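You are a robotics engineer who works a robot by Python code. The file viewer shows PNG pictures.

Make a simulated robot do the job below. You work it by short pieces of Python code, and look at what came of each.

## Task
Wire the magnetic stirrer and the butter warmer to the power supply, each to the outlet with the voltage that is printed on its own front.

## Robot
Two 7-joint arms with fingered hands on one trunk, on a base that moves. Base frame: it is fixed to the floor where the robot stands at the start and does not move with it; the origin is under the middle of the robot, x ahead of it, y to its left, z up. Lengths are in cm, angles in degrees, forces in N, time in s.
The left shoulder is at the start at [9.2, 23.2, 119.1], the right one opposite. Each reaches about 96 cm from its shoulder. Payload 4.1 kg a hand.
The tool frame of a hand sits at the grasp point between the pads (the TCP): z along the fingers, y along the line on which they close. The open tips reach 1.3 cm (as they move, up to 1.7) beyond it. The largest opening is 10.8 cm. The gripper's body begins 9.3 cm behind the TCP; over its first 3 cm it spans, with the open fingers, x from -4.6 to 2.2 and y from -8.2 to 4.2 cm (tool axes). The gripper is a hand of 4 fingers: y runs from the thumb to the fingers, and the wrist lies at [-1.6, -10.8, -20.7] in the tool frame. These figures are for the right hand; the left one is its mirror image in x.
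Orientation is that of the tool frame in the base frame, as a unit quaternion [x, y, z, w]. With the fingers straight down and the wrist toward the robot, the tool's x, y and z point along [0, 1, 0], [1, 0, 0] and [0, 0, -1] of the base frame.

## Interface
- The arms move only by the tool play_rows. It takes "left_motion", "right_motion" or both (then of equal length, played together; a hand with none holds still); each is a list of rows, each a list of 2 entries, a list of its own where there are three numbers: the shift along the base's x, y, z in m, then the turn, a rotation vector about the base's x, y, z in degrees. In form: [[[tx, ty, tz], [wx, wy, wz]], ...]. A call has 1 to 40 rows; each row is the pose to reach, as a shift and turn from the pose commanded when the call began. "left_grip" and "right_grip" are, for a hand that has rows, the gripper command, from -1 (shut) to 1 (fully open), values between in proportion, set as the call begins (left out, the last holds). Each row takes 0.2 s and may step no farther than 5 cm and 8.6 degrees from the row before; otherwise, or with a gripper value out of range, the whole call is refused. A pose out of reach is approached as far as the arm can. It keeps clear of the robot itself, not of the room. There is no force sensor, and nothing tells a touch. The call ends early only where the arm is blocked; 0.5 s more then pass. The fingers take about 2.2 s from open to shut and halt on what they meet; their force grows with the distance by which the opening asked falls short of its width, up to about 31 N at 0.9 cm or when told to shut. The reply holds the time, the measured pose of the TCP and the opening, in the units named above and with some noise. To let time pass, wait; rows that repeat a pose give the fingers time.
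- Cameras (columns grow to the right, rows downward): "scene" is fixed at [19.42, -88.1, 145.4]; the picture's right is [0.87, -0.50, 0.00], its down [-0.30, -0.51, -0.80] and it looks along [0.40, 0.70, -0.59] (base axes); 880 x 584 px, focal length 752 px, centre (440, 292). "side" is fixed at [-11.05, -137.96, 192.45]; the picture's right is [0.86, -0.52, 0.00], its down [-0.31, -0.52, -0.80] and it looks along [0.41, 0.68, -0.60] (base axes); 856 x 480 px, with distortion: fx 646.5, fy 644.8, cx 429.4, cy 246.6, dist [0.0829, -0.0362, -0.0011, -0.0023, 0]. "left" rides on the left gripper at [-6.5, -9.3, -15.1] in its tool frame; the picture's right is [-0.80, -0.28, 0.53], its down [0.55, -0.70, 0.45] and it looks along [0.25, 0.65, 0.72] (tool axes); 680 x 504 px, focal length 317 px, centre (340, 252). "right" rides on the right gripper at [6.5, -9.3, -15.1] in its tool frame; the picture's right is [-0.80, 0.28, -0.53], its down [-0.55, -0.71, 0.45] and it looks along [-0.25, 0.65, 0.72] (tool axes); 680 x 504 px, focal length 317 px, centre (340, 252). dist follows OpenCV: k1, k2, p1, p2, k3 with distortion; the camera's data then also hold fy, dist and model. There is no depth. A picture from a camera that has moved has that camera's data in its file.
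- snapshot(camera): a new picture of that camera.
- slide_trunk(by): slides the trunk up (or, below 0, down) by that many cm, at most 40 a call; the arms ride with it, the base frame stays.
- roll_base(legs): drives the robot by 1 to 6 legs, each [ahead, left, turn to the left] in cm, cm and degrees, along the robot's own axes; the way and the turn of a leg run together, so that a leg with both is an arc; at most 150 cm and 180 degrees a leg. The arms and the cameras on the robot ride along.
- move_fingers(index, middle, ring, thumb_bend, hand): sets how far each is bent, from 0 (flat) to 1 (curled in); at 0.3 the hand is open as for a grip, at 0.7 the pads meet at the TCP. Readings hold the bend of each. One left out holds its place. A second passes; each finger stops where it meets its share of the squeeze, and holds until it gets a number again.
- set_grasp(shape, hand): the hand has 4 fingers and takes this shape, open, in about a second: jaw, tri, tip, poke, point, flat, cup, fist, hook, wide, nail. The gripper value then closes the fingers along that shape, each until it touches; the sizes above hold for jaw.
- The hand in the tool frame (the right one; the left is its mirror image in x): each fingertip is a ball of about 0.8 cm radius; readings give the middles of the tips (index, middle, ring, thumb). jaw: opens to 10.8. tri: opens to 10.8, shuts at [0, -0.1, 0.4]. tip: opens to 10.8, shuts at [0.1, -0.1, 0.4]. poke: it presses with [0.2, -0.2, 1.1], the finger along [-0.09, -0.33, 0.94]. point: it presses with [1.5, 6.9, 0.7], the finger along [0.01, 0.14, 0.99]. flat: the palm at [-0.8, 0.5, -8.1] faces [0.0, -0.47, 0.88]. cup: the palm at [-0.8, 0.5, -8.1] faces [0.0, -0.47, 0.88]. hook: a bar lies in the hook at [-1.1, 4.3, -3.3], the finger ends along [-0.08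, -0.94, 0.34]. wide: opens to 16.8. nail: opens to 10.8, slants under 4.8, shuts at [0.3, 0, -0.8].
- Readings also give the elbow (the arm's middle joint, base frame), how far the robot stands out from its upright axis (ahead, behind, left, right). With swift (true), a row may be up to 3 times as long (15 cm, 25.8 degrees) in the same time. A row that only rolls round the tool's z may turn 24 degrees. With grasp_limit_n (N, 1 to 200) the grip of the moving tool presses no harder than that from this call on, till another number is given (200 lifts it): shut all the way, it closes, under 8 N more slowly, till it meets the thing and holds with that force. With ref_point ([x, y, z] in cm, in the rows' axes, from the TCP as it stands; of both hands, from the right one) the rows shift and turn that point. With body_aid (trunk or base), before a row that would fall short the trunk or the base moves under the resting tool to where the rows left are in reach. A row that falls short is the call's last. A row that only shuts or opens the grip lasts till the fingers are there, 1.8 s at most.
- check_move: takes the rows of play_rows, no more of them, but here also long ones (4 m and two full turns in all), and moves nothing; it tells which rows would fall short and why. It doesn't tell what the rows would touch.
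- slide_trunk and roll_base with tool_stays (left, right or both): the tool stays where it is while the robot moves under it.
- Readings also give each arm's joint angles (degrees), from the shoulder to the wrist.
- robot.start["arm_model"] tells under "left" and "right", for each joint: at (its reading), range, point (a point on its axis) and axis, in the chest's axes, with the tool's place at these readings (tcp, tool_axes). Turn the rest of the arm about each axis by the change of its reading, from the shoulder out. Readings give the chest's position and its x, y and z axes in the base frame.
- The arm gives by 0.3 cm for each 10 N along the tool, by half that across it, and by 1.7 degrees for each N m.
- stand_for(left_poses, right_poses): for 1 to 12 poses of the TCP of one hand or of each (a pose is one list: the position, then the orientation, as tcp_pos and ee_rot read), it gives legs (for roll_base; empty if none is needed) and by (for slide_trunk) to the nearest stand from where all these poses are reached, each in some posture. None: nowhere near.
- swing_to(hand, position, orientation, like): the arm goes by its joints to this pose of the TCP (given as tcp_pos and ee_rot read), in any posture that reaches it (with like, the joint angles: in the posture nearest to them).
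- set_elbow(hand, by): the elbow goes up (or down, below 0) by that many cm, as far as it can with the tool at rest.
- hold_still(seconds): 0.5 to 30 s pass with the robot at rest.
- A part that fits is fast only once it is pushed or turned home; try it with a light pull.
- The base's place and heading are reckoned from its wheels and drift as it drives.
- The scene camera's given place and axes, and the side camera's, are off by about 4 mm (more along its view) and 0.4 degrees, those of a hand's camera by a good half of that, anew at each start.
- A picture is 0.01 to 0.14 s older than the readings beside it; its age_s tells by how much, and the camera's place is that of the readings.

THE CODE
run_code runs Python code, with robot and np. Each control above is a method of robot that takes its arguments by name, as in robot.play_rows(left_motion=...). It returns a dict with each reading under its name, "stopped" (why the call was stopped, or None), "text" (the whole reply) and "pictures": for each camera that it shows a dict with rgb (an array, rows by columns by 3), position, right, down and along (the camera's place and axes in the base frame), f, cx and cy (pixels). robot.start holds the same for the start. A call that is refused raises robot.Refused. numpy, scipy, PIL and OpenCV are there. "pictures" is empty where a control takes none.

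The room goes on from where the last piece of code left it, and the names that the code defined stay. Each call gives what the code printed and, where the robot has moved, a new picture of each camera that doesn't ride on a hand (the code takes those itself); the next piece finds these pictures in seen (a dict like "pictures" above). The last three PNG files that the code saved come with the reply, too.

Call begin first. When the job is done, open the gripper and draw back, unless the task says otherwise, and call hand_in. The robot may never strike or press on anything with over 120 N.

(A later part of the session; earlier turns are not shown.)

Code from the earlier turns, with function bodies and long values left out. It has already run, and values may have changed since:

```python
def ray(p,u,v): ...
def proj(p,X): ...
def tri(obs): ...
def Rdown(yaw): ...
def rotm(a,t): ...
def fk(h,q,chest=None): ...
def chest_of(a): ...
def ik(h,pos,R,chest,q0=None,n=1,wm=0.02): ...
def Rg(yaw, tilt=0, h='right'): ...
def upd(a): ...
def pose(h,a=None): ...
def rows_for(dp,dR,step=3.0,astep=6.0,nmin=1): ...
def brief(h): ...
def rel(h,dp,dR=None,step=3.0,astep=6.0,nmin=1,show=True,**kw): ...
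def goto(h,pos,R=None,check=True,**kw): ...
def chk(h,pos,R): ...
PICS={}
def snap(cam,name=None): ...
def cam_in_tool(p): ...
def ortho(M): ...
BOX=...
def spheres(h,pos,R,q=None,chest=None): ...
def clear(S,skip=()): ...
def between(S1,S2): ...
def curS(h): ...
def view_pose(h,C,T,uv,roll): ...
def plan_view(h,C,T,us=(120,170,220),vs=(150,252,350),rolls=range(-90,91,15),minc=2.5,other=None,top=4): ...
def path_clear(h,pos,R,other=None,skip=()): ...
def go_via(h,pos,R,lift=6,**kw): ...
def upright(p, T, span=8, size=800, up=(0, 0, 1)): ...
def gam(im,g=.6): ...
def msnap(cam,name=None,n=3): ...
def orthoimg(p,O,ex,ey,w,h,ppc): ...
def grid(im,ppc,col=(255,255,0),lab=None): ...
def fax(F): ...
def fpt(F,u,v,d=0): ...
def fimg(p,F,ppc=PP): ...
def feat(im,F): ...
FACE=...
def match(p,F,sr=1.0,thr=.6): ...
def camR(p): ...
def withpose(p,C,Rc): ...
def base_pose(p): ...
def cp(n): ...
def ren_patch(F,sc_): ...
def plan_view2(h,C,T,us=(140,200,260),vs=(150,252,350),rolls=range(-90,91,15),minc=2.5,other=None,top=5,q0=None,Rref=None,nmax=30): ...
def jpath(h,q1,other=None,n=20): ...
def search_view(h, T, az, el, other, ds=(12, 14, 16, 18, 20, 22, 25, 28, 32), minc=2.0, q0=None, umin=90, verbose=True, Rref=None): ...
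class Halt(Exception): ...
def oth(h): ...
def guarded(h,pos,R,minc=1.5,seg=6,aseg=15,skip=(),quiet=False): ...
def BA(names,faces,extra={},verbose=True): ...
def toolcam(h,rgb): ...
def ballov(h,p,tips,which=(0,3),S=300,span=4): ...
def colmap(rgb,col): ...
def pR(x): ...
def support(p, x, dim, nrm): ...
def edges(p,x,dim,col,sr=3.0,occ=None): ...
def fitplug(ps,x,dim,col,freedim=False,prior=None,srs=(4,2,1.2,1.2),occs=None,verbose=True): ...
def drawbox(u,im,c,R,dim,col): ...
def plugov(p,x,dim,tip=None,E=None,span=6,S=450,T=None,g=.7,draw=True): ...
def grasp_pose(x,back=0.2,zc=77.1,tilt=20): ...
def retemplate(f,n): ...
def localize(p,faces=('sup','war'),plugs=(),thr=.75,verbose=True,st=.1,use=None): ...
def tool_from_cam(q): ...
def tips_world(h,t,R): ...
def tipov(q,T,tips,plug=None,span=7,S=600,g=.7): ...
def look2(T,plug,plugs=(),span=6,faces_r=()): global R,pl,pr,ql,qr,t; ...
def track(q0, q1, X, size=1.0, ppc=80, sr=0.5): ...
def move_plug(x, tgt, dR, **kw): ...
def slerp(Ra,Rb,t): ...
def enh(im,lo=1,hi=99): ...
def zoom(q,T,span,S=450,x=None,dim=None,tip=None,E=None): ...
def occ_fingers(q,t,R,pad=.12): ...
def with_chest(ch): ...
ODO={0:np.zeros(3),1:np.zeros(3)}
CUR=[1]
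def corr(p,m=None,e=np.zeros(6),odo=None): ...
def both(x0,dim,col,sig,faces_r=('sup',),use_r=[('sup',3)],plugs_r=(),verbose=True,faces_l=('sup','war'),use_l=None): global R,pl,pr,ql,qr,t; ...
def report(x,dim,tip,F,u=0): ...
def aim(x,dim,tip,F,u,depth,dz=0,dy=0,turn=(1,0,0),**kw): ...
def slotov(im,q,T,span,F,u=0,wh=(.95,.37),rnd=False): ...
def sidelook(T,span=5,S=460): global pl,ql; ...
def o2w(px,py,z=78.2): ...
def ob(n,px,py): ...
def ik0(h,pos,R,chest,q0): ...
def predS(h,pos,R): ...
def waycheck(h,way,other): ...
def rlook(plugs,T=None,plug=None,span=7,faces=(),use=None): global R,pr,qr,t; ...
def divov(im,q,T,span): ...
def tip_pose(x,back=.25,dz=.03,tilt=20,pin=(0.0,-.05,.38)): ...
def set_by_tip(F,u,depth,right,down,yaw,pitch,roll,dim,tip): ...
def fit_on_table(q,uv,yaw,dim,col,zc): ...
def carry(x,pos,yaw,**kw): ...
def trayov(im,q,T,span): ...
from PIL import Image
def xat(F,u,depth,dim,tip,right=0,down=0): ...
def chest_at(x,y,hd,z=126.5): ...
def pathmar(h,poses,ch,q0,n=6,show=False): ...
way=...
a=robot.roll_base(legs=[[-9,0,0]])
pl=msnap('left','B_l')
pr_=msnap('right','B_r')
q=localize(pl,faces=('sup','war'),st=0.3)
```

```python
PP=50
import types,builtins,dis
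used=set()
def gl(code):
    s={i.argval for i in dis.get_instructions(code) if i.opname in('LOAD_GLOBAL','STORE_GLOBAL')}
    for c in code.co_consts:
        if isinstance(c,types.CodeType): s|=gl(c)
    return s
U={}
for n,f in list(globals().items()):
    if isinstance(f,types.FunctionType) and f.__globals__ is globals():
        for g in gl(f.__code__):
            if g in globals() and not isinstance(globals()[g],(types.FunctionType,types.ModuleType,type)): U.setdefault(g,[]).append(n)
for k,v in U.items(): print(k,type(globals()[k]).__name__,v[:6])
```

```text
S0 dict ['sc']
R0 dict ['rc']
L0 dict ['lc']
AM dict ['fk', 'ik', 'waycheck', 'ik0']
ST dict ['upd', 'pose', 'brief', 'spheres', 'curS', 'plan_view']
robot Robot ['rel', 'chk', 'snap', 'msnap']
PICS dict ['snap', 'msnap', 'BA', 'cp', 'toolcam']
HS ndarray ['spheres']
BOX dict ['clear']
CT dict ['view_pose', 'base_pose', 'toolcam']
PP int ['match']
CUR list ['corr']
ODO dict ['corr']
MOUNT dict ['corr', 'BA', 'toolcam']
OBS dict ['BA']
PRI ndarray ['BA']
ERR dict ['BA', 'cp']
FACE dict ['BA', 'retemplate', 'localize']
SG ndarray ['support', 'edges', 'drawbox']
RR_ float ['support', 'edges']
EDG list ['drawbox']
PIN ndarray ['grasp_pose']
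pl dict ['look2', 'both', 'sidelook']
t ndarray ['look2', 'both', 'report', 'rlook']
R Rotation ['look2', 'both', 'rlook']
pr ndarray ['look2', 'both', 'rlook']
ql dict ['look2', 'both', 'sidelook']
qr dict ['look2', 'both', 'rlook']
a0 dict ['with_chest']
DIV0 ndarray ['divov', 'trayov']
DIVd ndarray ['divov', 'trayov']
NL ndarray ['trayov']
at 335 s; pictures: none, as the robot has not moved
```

```python
pl=PICS['B_l']
q=localize(pl,faces=('sup','war'),st=0.3)
print(q['position']-corr(pl)['position'])
for f in ('sup','war'):
    print(f,match(corr(pl),FACE[f],sr=1.0))
```

```text
left e [-0.122 -0.01   0.054 -0.013 -0.009  0.026] [('sup', 0, 0.97, 0.1), ('sup', 1, 0.96, 0.1), ('sup', 2, 0.96, 0.2), ('sup', 3, 0.97, 0.1), ('sup', 4, 0.95, 0.1), ('sup', 6, 0.85, 0.3), ('war', 0, 0.94, 0.0), ('war', 2, 0.9, 0.2)] []
[-0.122 -0.01   0.054]
sup [(0, array([475.051, 332.98 ]), 0.97, np.float64(-0.01), np.float64(0.02)), (1, array([478.194, 288.624]), 0.96, np.float64(-0.04), np.float64(0.01)), (2, array([481.081, 247.26 ]), 0.96, np.float64(-0.07), np.float64(0.0)), (3, array([513.788, 320.225]), 0.97, np.float64(-0.02), np.float64(0.01)), (4, array([515.308, 273.501]), 0.96, np.float64(-0.05), np.float64(-0.01)), (6, array([497.678, 292.035]), 0.85, np.float64(-0.01), np.float64(0.0))]
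war [(0, array([486.932, 157.763]), 0.94, np.float64(-0.08), np.float64(0.02)), (2, array([518.281, 175.023]), 0.9, np.float64(-0.07), np.float64(0.02))]
at 335 s; pictures: none, as the robot has not moved
```

```python
for f in ('sup','war'): FACE[f]['O']=FACE[f]['O']+np.array([0.1,0,0])
Sr=curS('right')
print('stirrer front'); v1=search_view('left',np.array([60.9,-25.3,79]),10,25,Sr,ds=(14,16,18))
print('red top'); v2=search_view('left',np.array([50,-32,76.8]),60,65,Sr,ds=(14,16,18))
print(v1,v2)
```

```text
stirrer front
az 10 el 25 d 14 (590, 252) 0 ang 18 pos [ 66.8 -22.6  89. ] clear 4.3 ('stirrer', 2) 18.1 margin 40 [  8.  25. -57. 104. -70. -60.  36.] el [34. 12. 91.]
red top
az 60 el 65 d 14 (590, 90) 30 ang 60 pos [ 60.7 -38.6  84. ] clear 4.2 ('tray', 0) 8.1 margin 34 [ 34.  23. -79. 110. -12. -64. -18.] el [48.  5. 97.]
(array([ 66.84 , -22.576,  88.993]), Rotation.from_matrix(array([[ 0.153,  0.433,  0.888],
                            [ 0.528, -0.795,  0.297],
                            [ 0.835,  0.424, -0.351]])), array([  7.724,  24.976, -56.644, 103.87 , -70.484, -60.049,  36.308])) (array([ 60.742, -38.643,  83.959]), Rotation.from_matrix(array([[ 0.458, -0.238,  0.856],
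                            [-0.393, -0.918, -0.044],
                            [ 0.797, -0.316, -0.514]])), array([ 33.554,  23.454, -79.217, 109.9  , -11.872, -63.942, -17.554]))
at 335 s; pictures: none, as the robot has not moved
```

```python
guarded('left',v1[0],v1[1])
p=msnap('left','ST1')
q=localize(p,faces=('sup','war'),st=0.15)
Image.fromarray(np.hstack([gam(p['rgb'],0.7),zoom(q,np.array([60.9,-25.3,79]),14,504)])).save('a.png')
```

```text
left t 337.0 [ 66.45 -22.57  89.14] q [0.758, 0.315, 0.569, 0.041] w 2.16 J [37.6, 36.6, -94.5, 107.4, -52.3, -92.6, 54.6] el [51.05, 12.3, 101.99] stop None
  min clearance 4.5 now (np.float64(4.5), 'stirrer', 2) 18.0
left e [ 0.066 -0.011 -0.104 -0.081  0.001  0.047] [('sup', 0, 0.97, 0.1), ('sup', 1, 0.96, 0.1), ('sup', 2, 0.96, 0.3), ('sup', 4, 0.96, 0.2), ('sup', 6, 0.88, 0.3), ('war', 0, 0.85, 0.1), ('war', 2, 0.88, 0.2)] []
at 337 s; pictures: scene, side, a.png
```

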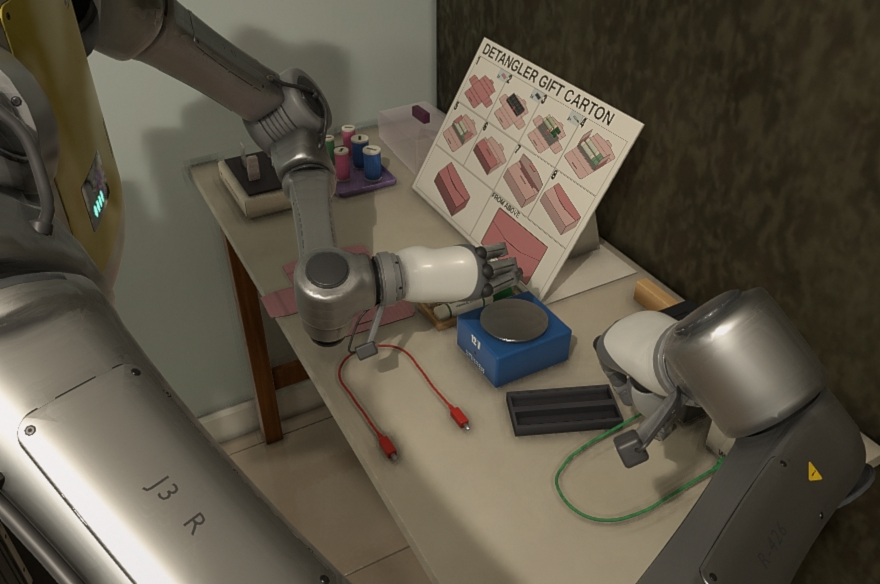

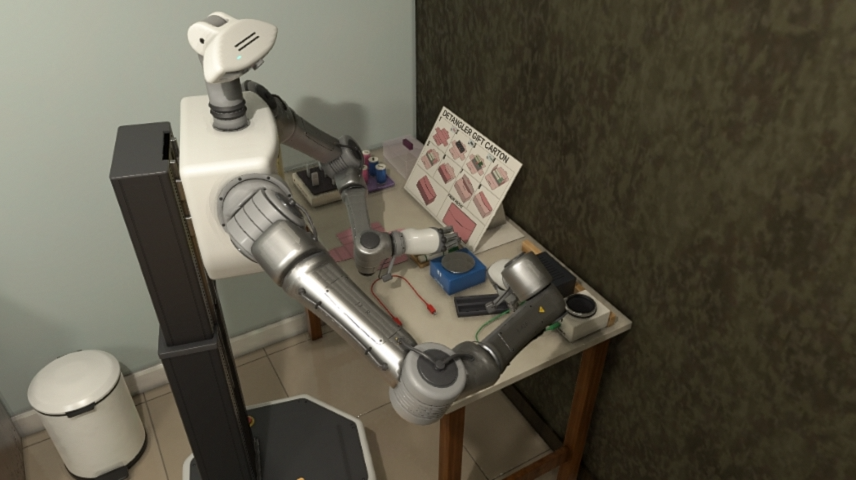

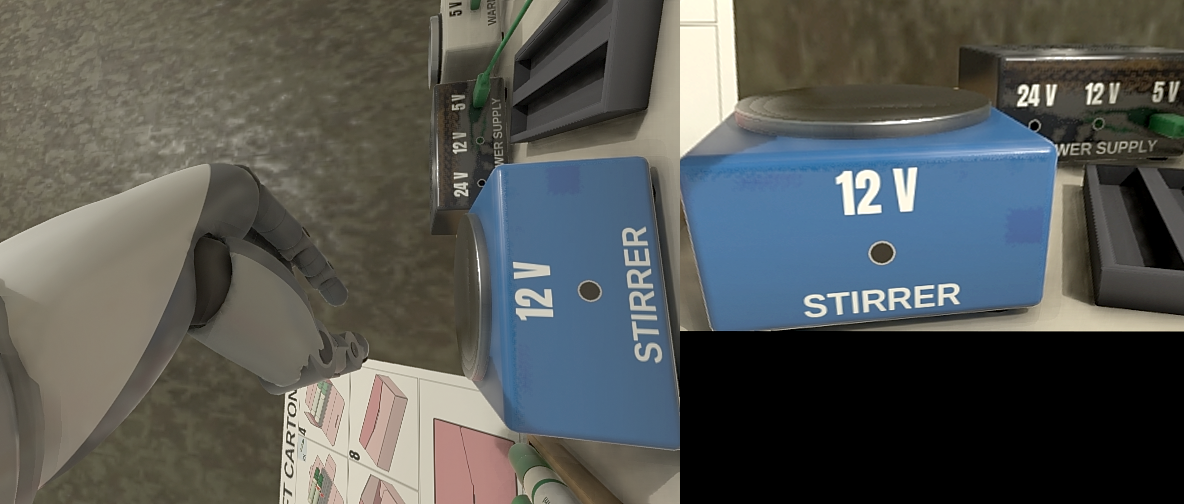

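```python
v3=search_view('left',np.array([60.9,-25.3,79]),50,28,Sr,ds=(14,16,18))
v4=search_view('left',np.array([60.9,-25.3,79]),-25,35,Sr,ds=(16,18,20))
```

```text
az 50 el 28 d 14 (540, 90) 15 ang 23 pos [ 70.6 -22.1  88.2] clear 4.3 ('stirrer', 1) 20.2 margin 37 [ 21.  43. -68. 107. -56. -49.  35.] el [44. 20. 99.]
az -25 el 35 d 16 (590, 410) 0 ang 16 pos [ 67.6 -27.6  88.1] clear 4.0 ('stirrer', 1) 12.4 margin 33 [ 11.  10. -53. 100. -57. -70.  20.] el [34.  2. 90.]
at 337 s; pictures: none, as the robot has not moved
```

```python
ims=[]
for nm,v in (('ST2',v3),('ST3',v4)):
    guarded('left',v[0],v[1])
    p=msnap('left',nm)
    q=localize(p,faces=('sup','war'),st=0.15)
    ims.append(np.hstack([gam(p['rgb'],0.7),zoom(q,np.array([60.9,-25.3,79]),14,504)]))
Image.fromarray(np.vstack(ims)).save('a.png')
```

```text
left t 339.5 [ 70.76 -21.96  88.17] q [0.811, 0.126, 0.571, 0.042] w 2.16 J [46.5, 48.5, -100.6, 107.9, -50.7, -69.0, 55.1] el [54.65, 16.82, 109.35] stop None
  min clearance 4.2 now (np.float64(4.2), 'stirrer', 1) 20.2
left e [ 0.101 -0.125 -0.113 -0.018  0.009  0.042] [('sup', 1, 0.95, 0.0), ('sup', 2, 0.95, 0.2), ('war', 0, 0.91, 0.2)] []
left t 342.9 [ 67.67 -27.78  88.02] q [0.792, 0.369, 0.484, -0.047] w 2.16 J [40.8, 26.2, -88.2, 104.8, -32.8, -98.3, 48.6] el [51.79, 4.94, 100.24] stop None
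  min clearance 4.0 now (np.float64(4.0), 'stirrer', 1) 12.1
left e [-0.004  0.019 -0.037 -0.077 -0.005  0.049] [('sup', 0, 0.96, 0.1), ('sup', 1, 0.96, 0.2), ('sup', 2, 0.97, 0.2), ('sup', 3, 0.97, 0.1), ('sup', 4, 0.96, 0.1), ('sup', 6, 0.83, 0.3), ('war', 0, 0.93, 0.2), ('war', 2, 0.93, 0.1)] []
at 343 s; pictures: scene, side, a.png
```

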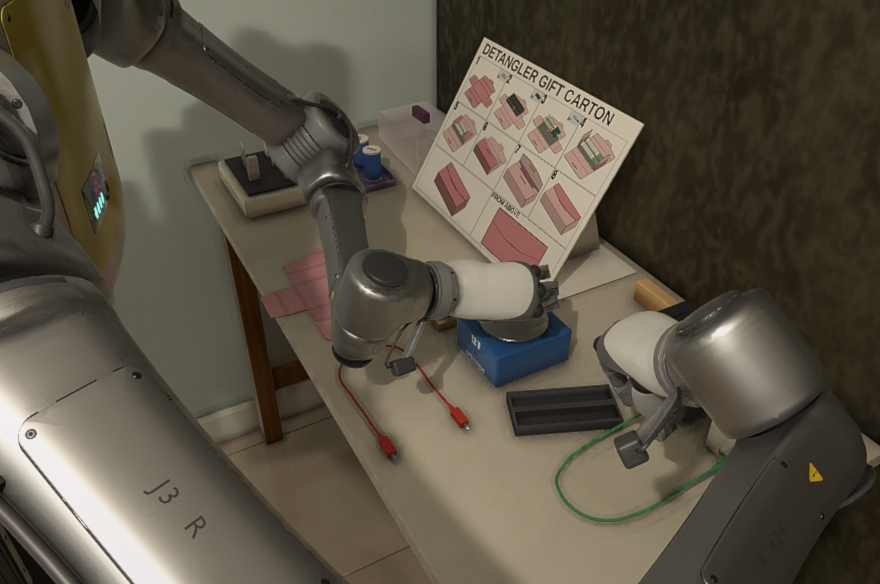

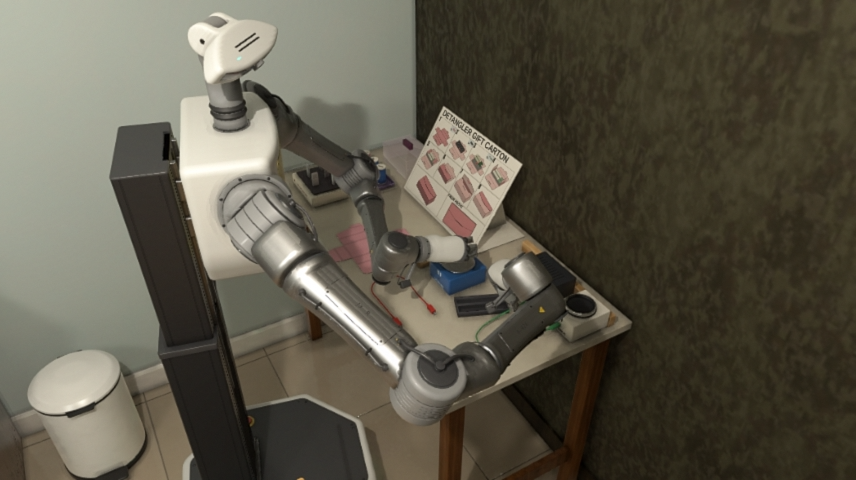

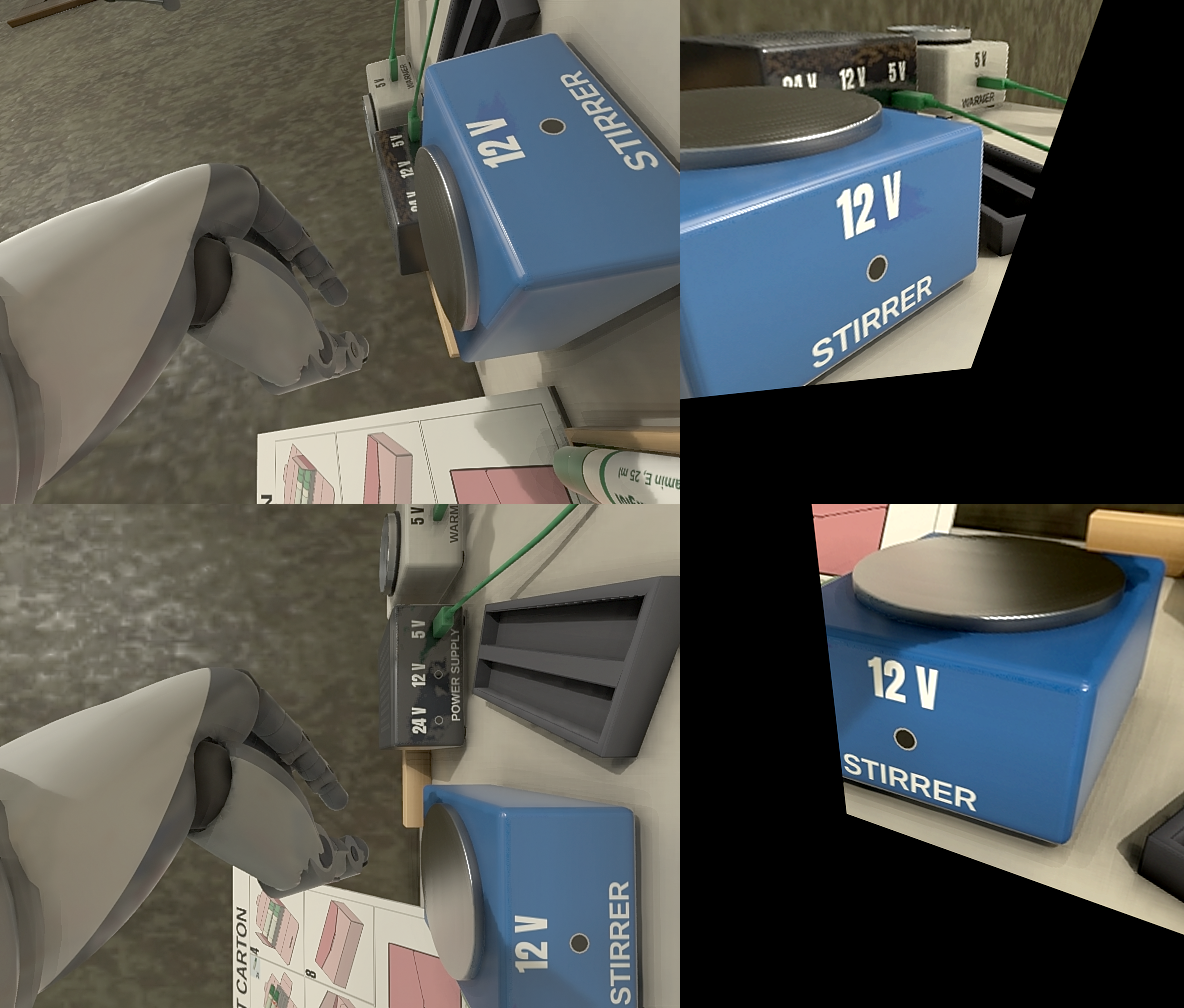

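```python
import cv2
Q={n:localize(PICS[n],faces=('sup','war'),st=0.12,verbose=False) for n in ('ST1','ST2','ST3')}
def blob(q,u,v,r=16):
    g=q['rgb'][v-r:v+r+1,u-r:u+r+1].astype(float)
    w=np.clip(g[...,0]-g[...,2]+40,0,None)*0+((g[...,2]-g[...,0])<25)
    n,l,s,c=cv2.connectedComponentsWithStats(w.astype(np.uint8))
    k=l[r,r]; return c[k]+[u-r,v-r], s[k]
obs=[]
for n,(u,v) in (('ST1',(590,291)),('ST2',(552,126)),('ST3',(579,439))):
    c,s=blob(Q[n],u,v); print(c,s); obs.append((Q[n],c[0],c[1]))
print(tri(obs))
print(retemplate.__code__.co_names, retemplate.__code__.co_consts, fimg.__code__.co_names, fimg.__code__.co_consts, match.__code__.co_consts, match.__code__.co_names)
```

```text
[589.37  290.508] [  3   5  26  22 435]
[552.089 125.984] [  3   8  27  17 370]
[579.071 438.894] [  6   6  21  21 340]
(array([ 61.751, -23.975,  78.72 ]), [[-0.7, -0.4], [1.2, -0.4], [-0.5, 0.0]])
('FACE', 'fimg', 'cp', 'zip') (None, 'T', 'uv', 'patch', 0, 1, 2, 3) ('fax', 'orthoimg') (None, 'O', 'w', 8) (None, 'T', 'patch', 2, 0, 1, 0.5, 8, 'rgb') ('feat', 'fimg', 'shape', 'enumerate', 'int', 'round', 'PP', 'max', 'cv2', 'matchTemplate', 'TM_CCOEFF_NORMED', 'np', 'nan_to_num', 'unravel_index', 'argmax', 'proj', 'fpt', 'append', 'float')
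at 343 s; pictures: none, as the robot has not moved
```

```python
from scipy.optimize import least_squares
Fs={'O':np.array([61.751,-23.975,78.72]),'yaw':0.0,'w':12,'sg':1,
    'patch':[(0,-1.85,2.8,1.8),(0,0,1.2,1.2),(-1.3,1.6,2.6,1.15),(1.3,1.6,2.6,1.15)]}
Fs['T']=fimg(Q['ST1'],Fs); Fs['uv']=np.array([p_[:2] for p_ in Fs['patch']])
for it in range(3):
    Ms={n:match(Q[n],Fs,sr=0.8,thr=0.5) for n in Q}
    pts=[]
    for k in range(4):
        ob=[(Q[n],*o[1]) for n in Q for o in Ms[n] if o[0]==k]
        X,e=tri(ob); pts.append(X); 
        if it==2: print(k,X,e)
    pts=np.array(pts)
    d=pts[3]-pts[2]; yaw=np.degrees(np.arctan2(d[0],-d[1]))
    print(yaw)
    Fs['yaw']=yaw; Fs['O']=pts[1]; Fs['T']=fimg(Q['ST1'],Fs)
ims=[fimg(Q[n],Fs) for n in Q]
Image.fromarray(np.vstack([gam(np.asarray(i).astype(np.uint8),0.7) for i in ims])).save('a.png')
```

```text
-0.6650441886167353
-0.767115153203706
0 [ 61.778 -24.02   80.616] [[-0.5, -0.4], [1.0, -0.2], [-0.4, 0.1]]
1 [ 61.748 -24.019  78.777] [[-0.6, -0.4], [1.2, -0.3], [-0.5, 0.1]]
2 [ 61.806 -22.721  77.152] [[-0.6, -0.5], [1.4, -0.3], [-0.5, 0.0]]
3 [ 61.771 -25.328  77.153] [[-0.6, -0.5], [1.2, -0.4], [-0.5, 0.1]]
-0.7769990270935139
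at 343 s; pictures: a.png
```

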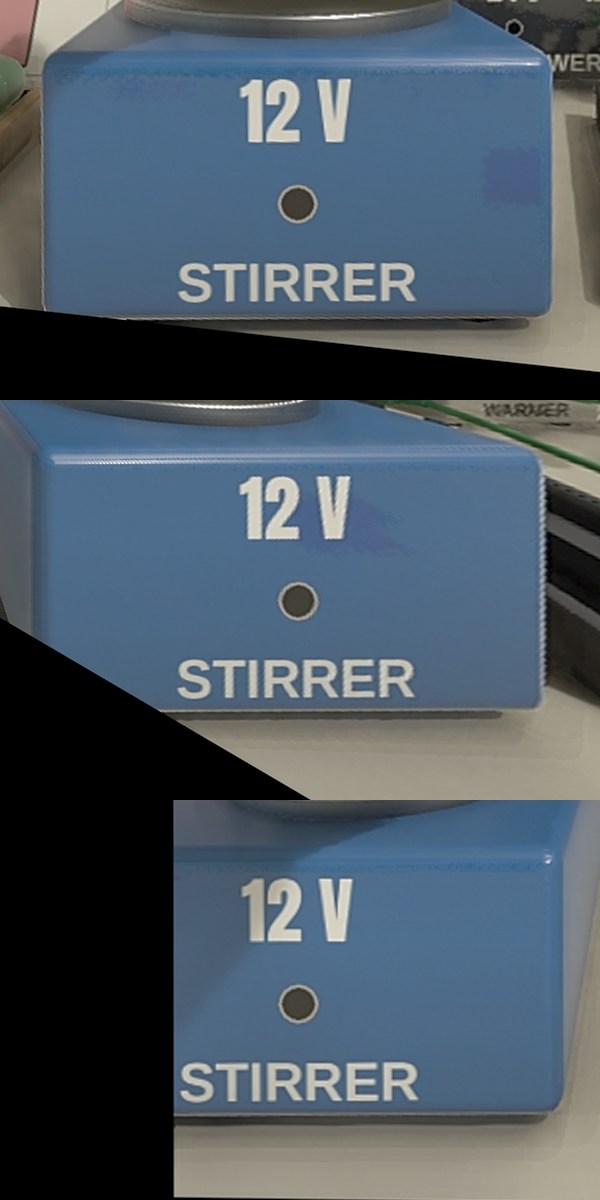

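```python
c,s=blob(Q['ST1'],590,291)
o_,d_=ray(Q['ST1'],c[0],c[1]); n_,ex_,ey_=fax(Fs)
X=o_+d_*((np.array([61.76,-23.975,78.72])-o_)@n_)/(d_@n_)
Fs['O']=X; Fs['yaw']=-0.9; Fs['T']=fimg(Q['ST1'],Fs); FACE['sti']=Fs; print(X)
BOX['stirrer']=([61.6,-29.2,76],[72,-18.8,82.3])
for n in Q: localize(PICS[n],faces=('sup','war','sti'),st=0.12)
guarded('left',[62,-34,90],slerp(pose('left')[1],v2[1],0.5))
guarded('left',v2[0],v2[1])
p=msnap('left','RD1')
Image.fromarray(gam(p['rgb'],0.7)).resize((1360,1008)).save('a.png')
```

```text
[ 61.76  -23.963  78.697]
left e [ 0.061 -0.012 -0.101 -0.08   0.005  0.052] [('sup', 0, 0.97, 0.1), ('sup', 1, 0.96, 0.1), ('sup', 2, 0.96, 0.3), ('sup', 4, 0.96, 0.2), ('sup', 6, 0.88, 0.3), ('war', 0, 0.85, 0.1), ('war', 2, 0.89, 0.2), ('sti', 0, 1.0, 0.0), ('sti', 1, 1.0, 0.0), ('sti', 2, 1.0, 0.0), ('sti', 3, 1.0, 0.0)] []
left e [ 0.039 -0.073 -0.16  -0.08  -0.032  0.059] [('sup', 1, 0.95, 0.1), ('sup', 2, 0.95, 0.2), ('war', 0, 0.91, 0.3), ('sti', 0, 1.0, 0.0), ('sti', 1, 0.99, 0.6), ('sti', 2, 1.0, 0.1), ('sti', 3, 0.99, 0.2)] []
left e [-0.024  0.041 -0.03  -0.068 -0.008  0.03 ] [('sup', 0, 0.97, 0.0), ('sup', 1, 0.96, 0.2), ('sup', 2, 0.97, 0.2), ('sup', 3, 0.97, 0.1), ('sup', 4, 0.96, 0.2), ('sup', 6, 0.83, 0.3), ('war', 0, 0.93, 0.2), ('war', 2, 0.94, 0.2), ('sti', 0, 0.97, 0.2), ('sti', 1, 1.0, 0.5), ('sti', 2, 0.98, 0.1), ('sti', 3, 0.99, 0.3)] []
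left t 345.7 [ 62.16 -33.72  90.08] q [0.855, 0.096, 0.505, -0.065] w 2.16 J [49.6, 27.3, -96.7, 116.0, -23.2, -89.5, 29.3] el [55.45, 3.41, 104.27] stop None
  min clearance 4.8 now (np.float64(6.9), 'stirrer', 1) 7.0
left t 348.1 [ 60.78 -38.74  83.83] q [0.849, -0.185, 0.487, -0.081] w 2.16 J [58.5, 27.3, -105.1, 110.9, -10.3, -66.1, 14.8] el [58.56, 1.5, 108.96] stop None
  min clearance 4.1 now (np.float64(4.1), 'tray', 0) 7.9
at 348 s; pictures: scene, side, a.png
```

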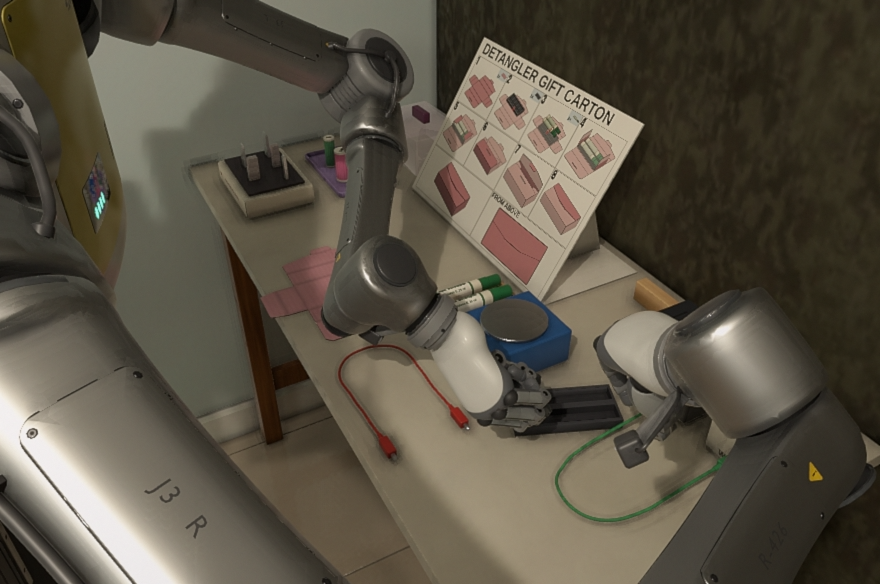

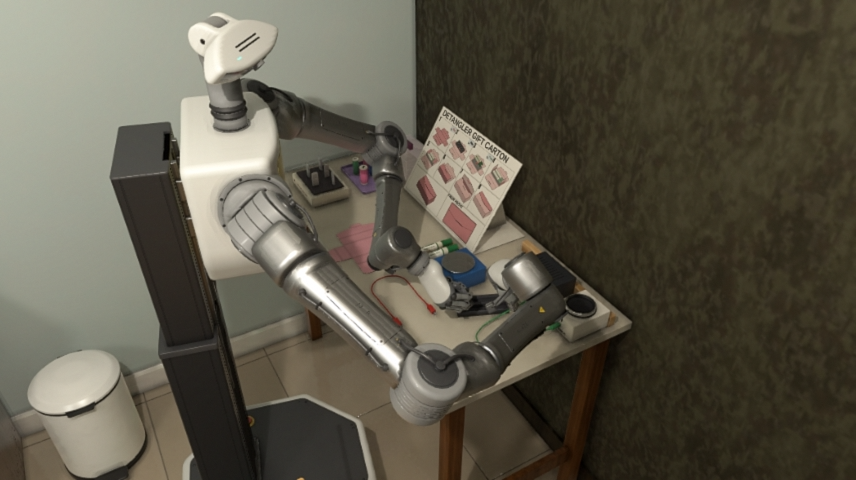

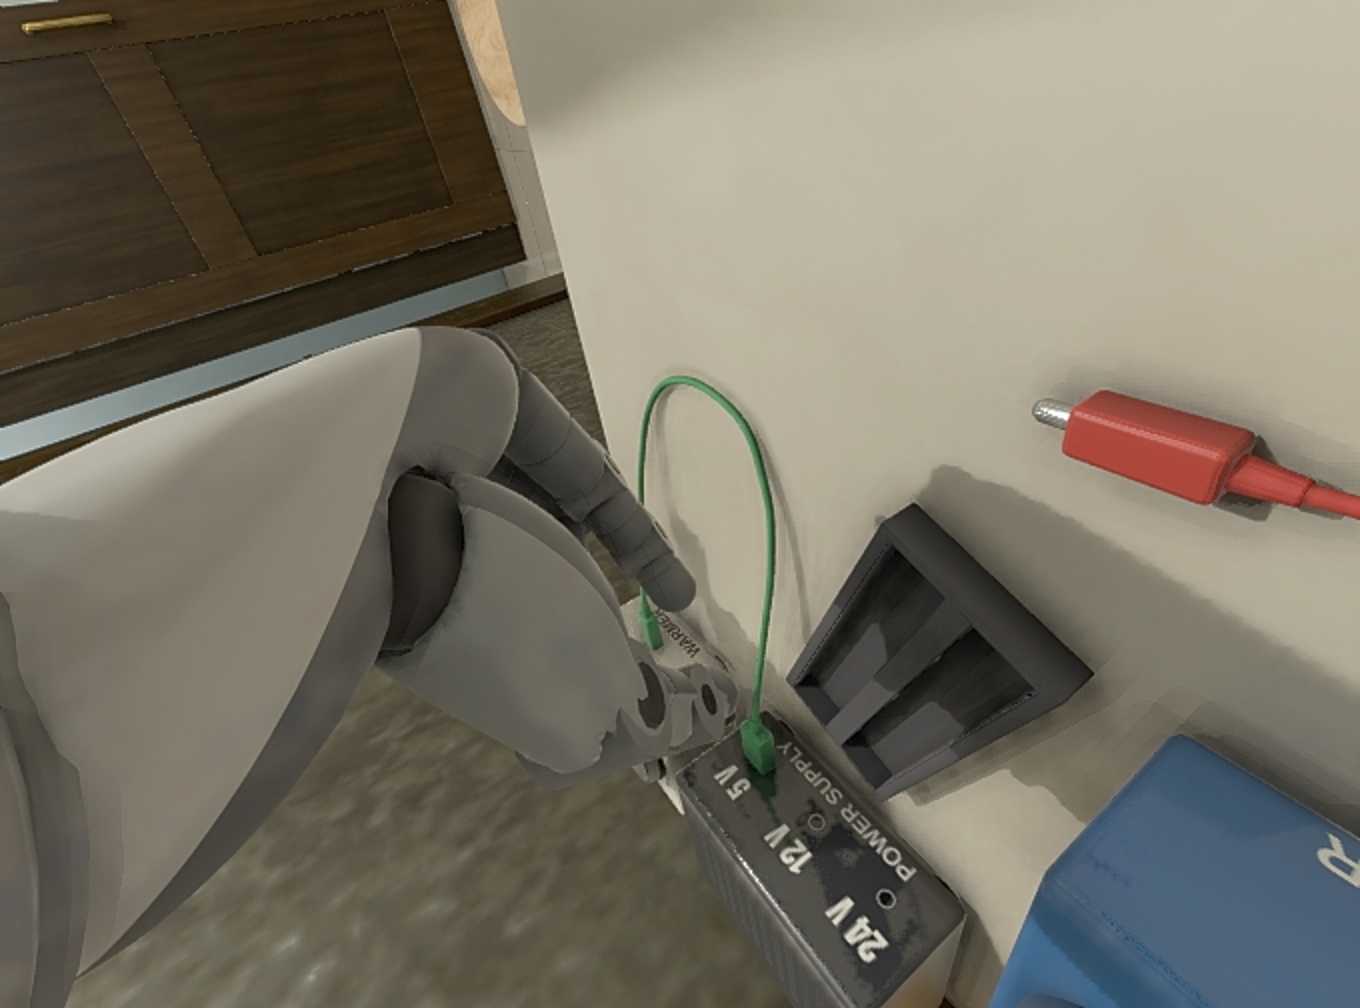

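```python
pl_,Rl=pose('left')
guarded('left',pl_+[-5.5,0,1],Rl); p=msnap('left','RD2')
guarded('left',pl_+[-11,0,0],Rl); p3=msnap('left','RD3')
Image.fromarray(np.hstack([gam(p['rgb'],0.7),gam(p3['rgb'],0.7)])).save('a.png')
```

```text
left t 349.0 [ 55.09 -38.64  85.02] q [0.85, -0.189, 0.486, -0.079] w 2.16 J [56.8, 24.3, -107.0, 116.8, -11.8, -74.9, 14.4] el [57.54, -0.25, 107.34] stop None
  min clearance 6.4 now (np.float64(6.4), 'tray', 0) 10.7
left t 349.8 [ 49.84 -38.94  83.59] q [0.85, -0.186, 0.486, -0.081] w 2.16 J [53.3, 19.0, -109.7, 117.6, -14.6, -82.5, 15.0] el [55.33, -2.12, 104.18] stop None
  min clearance 5.5 now (np.float64(5.5), 'table', 0) 15.4
at 350 s; pictures: scene, side, a.png
```

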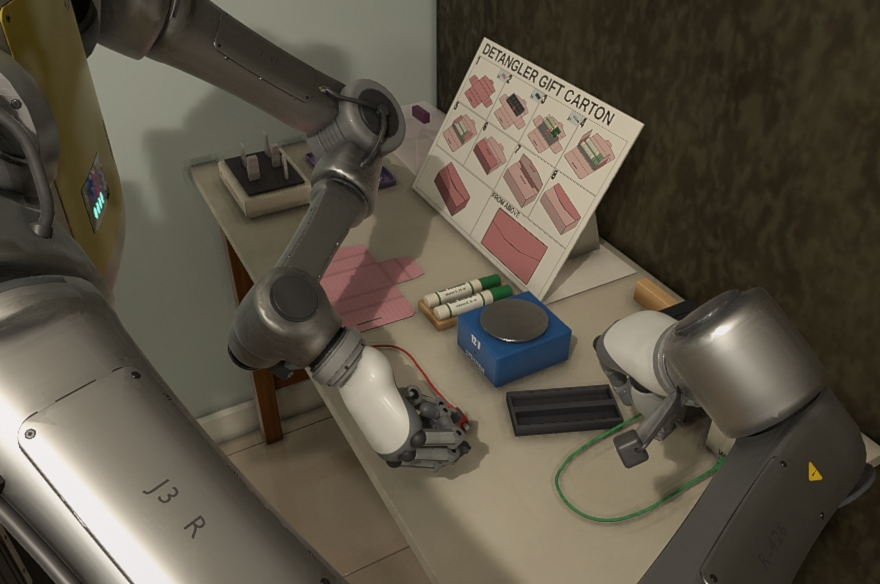

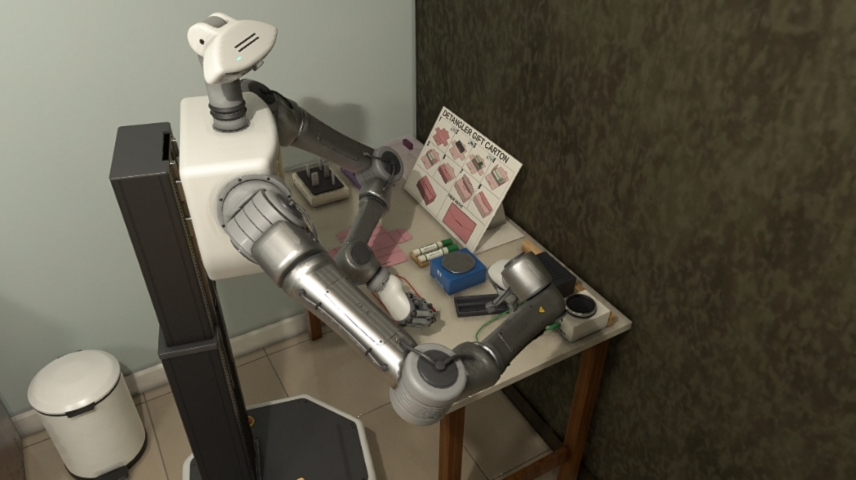

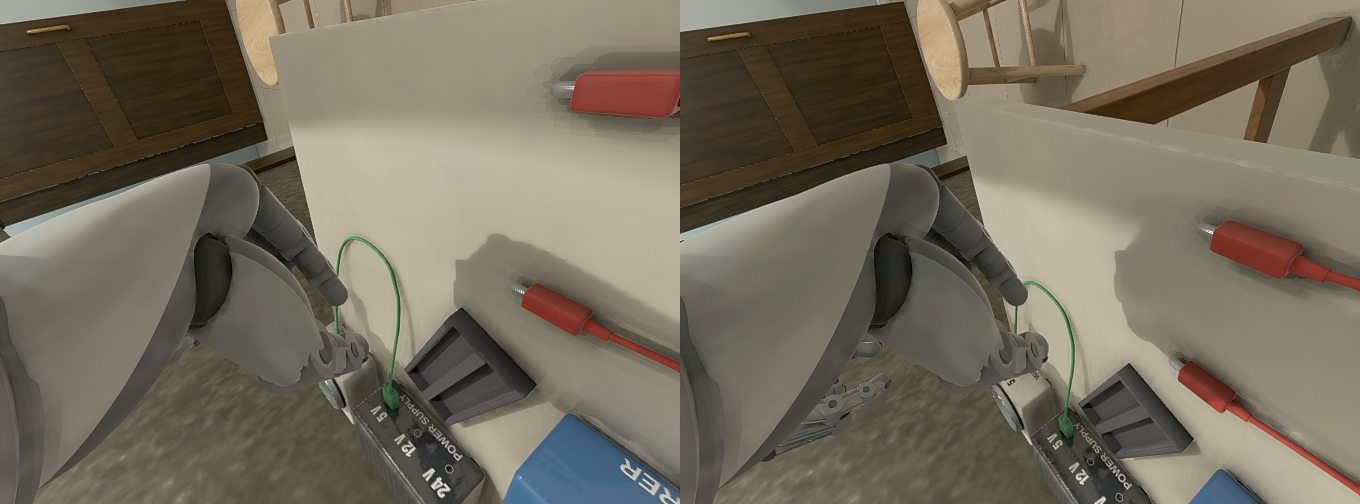

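```python
for n in ('RD1','RD2','RD3'): Q[n]=localize(PICS[n],faces=('sup',),st=0.12)
X1=tri([(Q['RD1'],580,224),(Q['RD2'],557,309),(Q['RD3'],526,387)]); print(X1)
X2=tri([(Q['RD2'],625,93),(Q['RD3'],576,250)]); print(X2)
o=fitplug([Q[n] for n in ('RD1','RD2','RD3')],np.r_[X1[0],-80,0,0],[2.7,1.35,1.2],'r',freedim=True)
print(o)
```

```text
left e [ 0.011  0.031  0.058  0.022 -0.019 -0.007] [('sup', 0, 0.97, 0.0), ('sup', 1, 0.96, 0.1), ('sup', 2, 0.97, 0.1), ('sup', 3, 0.97, 0.1), ('sup', 4, 0.96, 0.0), ('sup', 6, 0.84, 0.4)] []
left e [ 0.048  0.037  0.055  0.005 -0.02   0.006] [('sup', 0, 0.97, 0.0), ('sup', 1, 0.96, 0.1), ('sup', 2, 0.97, 0.1), ('sup', 3, 0.97, 0.1), ('sup', 4, 0.95, 0.1), ('sup', 6, 0.82, 0.3)] []
left e [ 0.064  0.047  0.15   0.01  -0.044  0.012] [('sup', 1, 0.96, 0.1), ('sup', 2, 0.97, 0.1), ('sup', 3, 0.97, 0.1), ('sup', 4, 0.95, 0.1), ('sup', 6, 0.84, 0.3)] []
(array([ 54.866, -31.222,  76.671]), [[-1.6, -0.6], [-0.0, 0.5], [1.0, 0.2]])
(array([ 44.871, -31.173,  76.797]), [[3.6, -0.2], [-2.7, -0.5]])
x [ 54.852 -31.369  76.718 -61.759   6.993  -7.301] dim [1.948 2.244 0.449] n [34, 36, 26] rms 0.31 sd [ 0.04  0.02  0.04  1.34  4.48 19.4   0.07  0.06  0.56]
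(array([ 54.852, -31.369,  76.718, -61.759,   6.993,  -7.301]), array([1.948, 2.244, 0.449]), [array([[599.103, 207.624,   0.895,  -0.445],
       [600.48 , 208.056,   0.895,  -0.445],
       [601.757, 208.538,   0.895,  -0.445],
       [611.958, 246.261,   0.687,   0.727],
       [610.972, 246.672,   0.687,   0.727],
       [609.967, 247.065,   0.687,   0.727],
       [609.134, 247.64 ,   0.687,   0.727],
       [608.181, 248.086,   0.687,   0.727],
       [596.062, 250.166,  -0.03 ,   1.   ],
       [595.071, 249.842,  -0.03 ,   1.   ],
       [594.083, 249.451,  -0.03 ,   1.   ],
       [593.094, 249.068,  -0.03 ,   1.   ],
       [592.105, 248.668,  -0.03 ,   1.   ],
       [591.114, 248.365,  -0.03 ,   1.   ],
       [590.122, 248.068,  -0.03 ,   1.   ],
       [589.132, 247.724,  -0.03 ,   1.   ],
       [550.741, 233.688,  -0.88 ,   0.474],
       [549.499, 233.221,  -0.88 ,   0.474],
       [536.668, 202.809,  -0.65 ,  -0.76 ],
       [537.515, 202.262,  -0.65 ,  -0.76 ],
       [538.383, 201.738,  -0.65 ,  -0.76 ],
       [539.253, 201.216,  -0.65 ,  -0.76 ],
       [540.102, 200.671,  -0.65 ,  -0.76 ],
       [540.922, 200.09 ,  -0.65 ,  -0.76 ],
       [541.73 , 199.497,  -0.65 ,  -0.76 ],
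       [542.561, 198.93 ,  -0.65 ,  -0.76 ],
       [545.218, 197.344,  -0.122,  -0.993],
       [546.152, 196.745,  -0.122,  -0.993],
       [555.065, 195.488,  -0.122,  -0.993],
       [556.108, 195.77 ,  -0.122,  -0.993],
       [557.151, 196.063,  -0.122,  -0.993],
       [558.189, 196.31 ,  -0.122,  -0.993],
       [559.228, 196.564,  -0.122,  -0.993],
       [560.271, 196.859,  -0.122,  -0.993]]), array([[581.116, 330.731,   0.706,   0.708],
       [580.153, 331.182,   0.706,   0.708],
       [579.357, 331.8  ,   0.706,   0.708],
       [562.987, 329.721,  -0.272,   0.962],
       [562.084, 329.24 ,  -0.272,   0.962],
       [561.182, 328.752,  -0.272,   0.962],
       [560.284, 328.253,  -0.272,   0.962],
       [559.4  , 327.706,  -0.272,   0.962],
       [558.502, 327.207,  -0.272,   0.962],
       [557.596, 326.738,  -0.272,   0.962],
       [556.697, 326.241,  -0.272,   0.962],
       [555.797, 325.748,  -0.272,   0.962],
       [554.895, 325.263,  -0.272,   0.962],
       [540.203, 317.098,  -0.861,   0.508],
       [539.232, 316.51 ,  -0.861,   0.508],
       [538.173, 315.973,  -0.861,   0.508],
       [537.174, 315.402,  -0.861,   0.508],
       [525.665, 290.173,  -0.678,  -0.735],
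       [526.435, 289.533,  -0.678,  -0.735],
       [527.208, 288.896,  -0.678,  -0.735],
       [527.933, 288.208,  -0.678,  -0.735],
       [528.684, 287.547,  -0.678,  -0.735],
       [529.423, 286.873,  -0.678,  -0.735],
       [530.163, 286.201,  -0.678,  -0.735],
       [543.891, 286.547,   0.172,  -0.985],
       [544.838, 286.936,   0.172,  -0.985],
       [545.778, 287.37 ,   0.172,  -0.985],
       [546.714, 287.824,   0.172,  -0.985],
       [547.673, 288.141,   0.172,  -0.985],
       [548.609, 288.595,   0.172,  -0.985],
       [549.532, 289.123,   0.172,  -0.985],
       [550.48 , 289.513,   0.172,  -0.985],
       [551.422, 289.928,   0.172,  -0.985],
       [568.621, 298.174,   0.871,  -0.491],
       [569.76 , 298.68 ,   0.871,  -0.491],
       [570.816, 299.233,   0.871,  -0.491]]), array([[545.886, 409.394,   0.717,   0.697],
       [544.358, 409.303,   0.717,   0.697],
       [522.076, 399.06 ,  -0.51 ,   0.86 ],
       [521.274, 398.451,  -0.51 ,   0.86 ],
       [520.487, 397.819,  -0.51 ,   0.86 ],
       [519.695, 397.194,  -0.51 ,   0.86 ],
       [518.9  , 396.573,  -0.51 ,   0.86 ],
       [518.1  , 395.961,  -0.51 ,   0.86 ],
       [517.278, 395.388,  -0.51 ,   0.86 ],
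       [516.472, 394.787,  -0.51 ,   0.86 ],
       [515.059, 393.663,  -0.843,   0.537],
       [514.237, 393.001,  -0.843,   0.537],
       [501.148, 367.492,  -0.693,  -0.721],
       [501.873, 366.804,  -0.693,  -0.721],
       [502.623, 366.141,  -0.693,  -0.721],
       [503.368, 365.472,  -0.693,  -0.721],
       [504.123, 364.816,  -0.693,  -0.721],
       [504.836, 364.114,  -0.693,  -0.721],
       [527.091, 371.949,   0.452,  -0.892],
       [528.832, 372.938,   0.452,  -0.892],
       [529.667, 373.502,   0.452,  -0.892],
       [530.499, 374.072,   0.452,  -0.892],
       [531.287, 374.729,   0.452,  -0.892],
       [532.148, 375.243,   0.452,  -0.892],
       [534.19 , 376.597,   0.851,  -0.525],
       [534.98 , 377.284,   0.851,  -0.525]])])
at 350 s; pictures: none, as the robot has not moved
```

```python
ps=[Q[n] for n in ('RD1','RD2','RD3')]
print(tri([(Q['RD1'],519,205),(Q['RD2'],514,285),(Q['RD3'],493,358)]))
print(tri([(Q['RD1'],652,246),(Q['RD2'],608,336),(Q['RD3'],568,420)]))
x=np.r_[54.87,-31.22,76.75,-85,0,0]; d=np.array([2.7,1.3,1.2])
x,_,E=fitplug(ps,x,d,'r',srs=(8,5,3,2))
x,d,E=fitplug(ps,x,d,'r',freedim=True,srs=(3,2,1.2,1.2))
Image.fromarray(np.hstack([zoom(q_,x[:3],6,500,x=x,dim=d,tip=[0.9,.55,.55]) for q_ in ps])).save('a.png')
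```

```text
(array([ 55.105, -33.724,  76.275]), [[1.8, -0.1], [-0.3, 0.2], [-1.0, -0.4]])
(array([ 54.67 , -28.954,  76.921]), [[0.3, -0.3], [0.5, 0.8], [-0.6, -0.6]])
x [ 54.872 -31.335  76.762 -86.048   0.45    0.559] dim [2.7 1.3 1.2] n [105, 104, 88] rms 0.55 sd [0.03 0.02 0.05 0.73 1.56 1.52]
x [ 54.834 -31.359  76.69  -96.965   3.776   6.125] dim [2.804 0.844 1.015] n [55, 52, 56] rms 0.27 sd [0.03 0.01 0.03 1.17 1.63 3.61 0.02 0.03 0.07]
at 350 s; pictures: a.png
```

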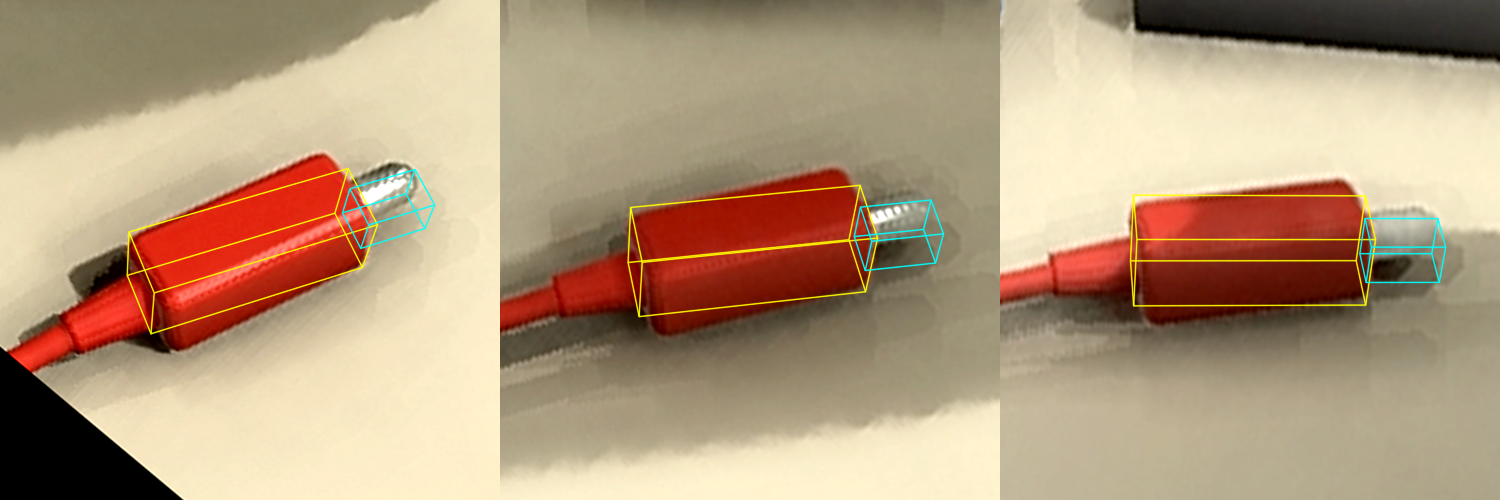

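```python
from scipy.spatial import ConvexHull
def projN(q,X):
    X=np.asarray(X,float)-np.array(q['position']); z=X@np.array(q['along'])
    return np.c_[q['cx']+q['f']*(X@np.array(q['right']))/z, q['cy']+q['f']*(X@np.array(q['down']))/z]
print(projN(Q['RD1'],[[54.8,-31,77]]),proj(Q['RD1'],np.array([54.8,-31,77])))
_S=np.random.RandomState(0).randn(300,3);_S/=np.linalg.norm(_S,axis=1)[:,None]
_S=np.vstack([_S,np.eye(3),-np.eye(3)])
def bodypts(d,rr):
    d=np.array(d[:3]); return np.sign(_S+1e-9)*(d/2-rr)+_S*rr
_A=np.linspace(0,2*np.pi,32,endpoint=False)
def ring(x0,r): return np.c_[np.full(32,x0),r*np.cos(_A),r*np.sin(_A)]
def sdist(pts,P2):
    h=ConvexHull(P2); return (pts@h.equations[:,:2].T+h.equations[:,2]).max(1)
def redcont(q,X,rad=3.2,up=4,fr=0.5):
    c=projN(q,[X])[0]; e=projN(q,X+_S*rad); x0,y0=np.maximum(e.min(0).astype(int),0); x1,y1=np.minimum(e.max(0).astype(int),[679,503])
    g=q['rgb'][y0:y1+1,x0:x1+1].astype(np.float32)
    s=(g[...,0]-g[...,1])/(g[...,0]+g[...,1]+12)
    s=cv2.resize(s,None,fx=up,fy=up,interpolation=cv2.INTER_CUBIC)
    m=(s>0.2).astype(np.uint8)
    cs,_=cv2.findContours(m,cv2.RETR_EXTERNAL,cv2.CHAIN_APPROX_NONE)
    cs=[c_[:,0] for c_ in cs if len(c_)>40]
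    if not cs: return np.zeros((0,2))
    P_=np.vstack(cs).astype(float); H,W=m.shape
    P_=P_[(P_[:,0]>2)&(P_[:,1]>2)&(P_[:,0]<W-3)&(P_[:,1]<H-3)]
    return ((P_+0.5)/up-0.5+[x0,y0])[::3]
DR=dict(d=np.array([2.7,1.25,1.2]),rr=0.12,bl=1.25,b0=0.37,b1=0.27,tl=0.95,tr=0.275)
def redmodel(x,D):
    Rm=pR(x); L=D['d'][0]/2
    return x[:3]+bodypts(D['d'],D['rr'])@Rm.T, x[:3]+np.vstack([ring(-L,D['b0']),ring(-L-D['bl'],D['b1'])])@Rm.T
def fitred(qs,x,D=None,free=False,sig=(9,9,9,99,99,99),x0=None,masks=None,verbose=True,scs=(3,1.2,0.6)):
    D=dict(D or DR); x=np.array(x,float); x0=x.copy() if x0 is None else np.array(x0,float)
    Cs=[redcont(q,x[:3]) for q in qs]
    if masks: Cs=[C if m is None else C[m(C)] for C,m in zip(Cs,masks)]
    def unp(v):
        D_=dict(D)
        if free: D_.update(d=v[6:9],b0=v[9],b1=v[10])
        return v[:6],D_
    def dd(v):
        x_,D_=unp(v); A,B=redmodel(x_,D_); out=[]
        for q,C in zip(qs,Cs):
            out.append(np.minimum(sdist(C,projN(q,A)),sdist(C,projN(q,B))) if len(C) else np.zeros(0))
        return np.concatenate(out)
    v=np.r_[x,D['d'],D['b0'],D['b1']] if free else x.copy()
    for sc in scs:
        def f(v):
            r=dd(v); r=np.sign(r)*np.sqrt(np.log1p((r/sc)**2))*sc*0.6
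            return np.r_[r,(v[:6]-x0)/np.array(sig)]
        v=least_squares(f,v,x_scale=np.r_[[.1]*3,[3]*3,[.1]*(len(v)-6)],diff_step=None,jac='3-point',max_nfev=40).x
    r=dd(v); x_,D_=unp(v)
    if verbose: print('x',np.round(x_,2),'d',np.round(D_['d'],3),round(D_['b0'],3),round(D_['b1'],3),'inl',(abs(r)<1).sum(),'/',len(r),'rms',round(float(np.sqrt(np.mean(r[abs(r)<1]**2))),2))
    return x_,D_
def redov(q,T,span,S,xs=(),D=None,socks=(),g=0.7):
    D=D or DR
    u=upright(q,np.array(T,float),span,S); im=zoom(q,np.array(T,float),span,S).copy()
    def hull(P_,col):
        p2=projN(u,P_); h=ConvexHull(p2); cv2.polylines(im,[np.round(p2[h.vertices]*8).astype(np.int32)],True,col,1,cv2.LINE_AA,3)
    for x in xs:
        A,B=redmodel(x,D); hull(A,(255,255,0)); hull(B,(255,255,0)); L=D['d'][0]/2
        hull(x[:3]+np.vstack([ring(L,D['tr']),ring(L+D['tl'],D['tr'])])@pR(x).T,(0,255,255))
    for F,uu in socks:
        p2=projN(u,[fpt(F,uu+0.33*np.cos(a),0.33*np.sin(a)) for a in _A]); cv2.polylines(im,[np.round(p2*8).astype(np.int32)],True,(255,0,255),1,cv2.LINE_AA,3)
    return im
x1,D1=fitred(ps,np.r_[54.87,-31.33,76.75,-85,0,0],free=True,sig=(9,9,9,99,2,2))
x2,D2=fitred(ps[1:],np.r_[44.87,-31.2,76.75,-85,0,0],D=D1,sig=(9,9,9,99,2,2))
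Image.fromarray(np.vstack([np.hstack([redov(q_,x1[:3],6,480,[x1],D1) for q_ in ps]),np.hstack([redov(q_,x2[:3],6,480,[x2],D1) for q_ in (ps[1],ps[2],ps[2])])])).save('a.png')
```

```text
[[580.738 227.484]] [580.738 227.484]
x [ 54.84 -31.23  76.68 -90.52  -0.74  -0.24] d [2.992 1.147 1.12 ] 0.367 0.151 inl 843 / 1086 rms 0.33
x [ 44.87 -31.15  76.7  -90.44  -0.54   0.06] d [2.992 1.147 1.12 ] 0.367 0.151 inl 637 / 778 rms 0.32
at 350 s; pictures: a.png
```

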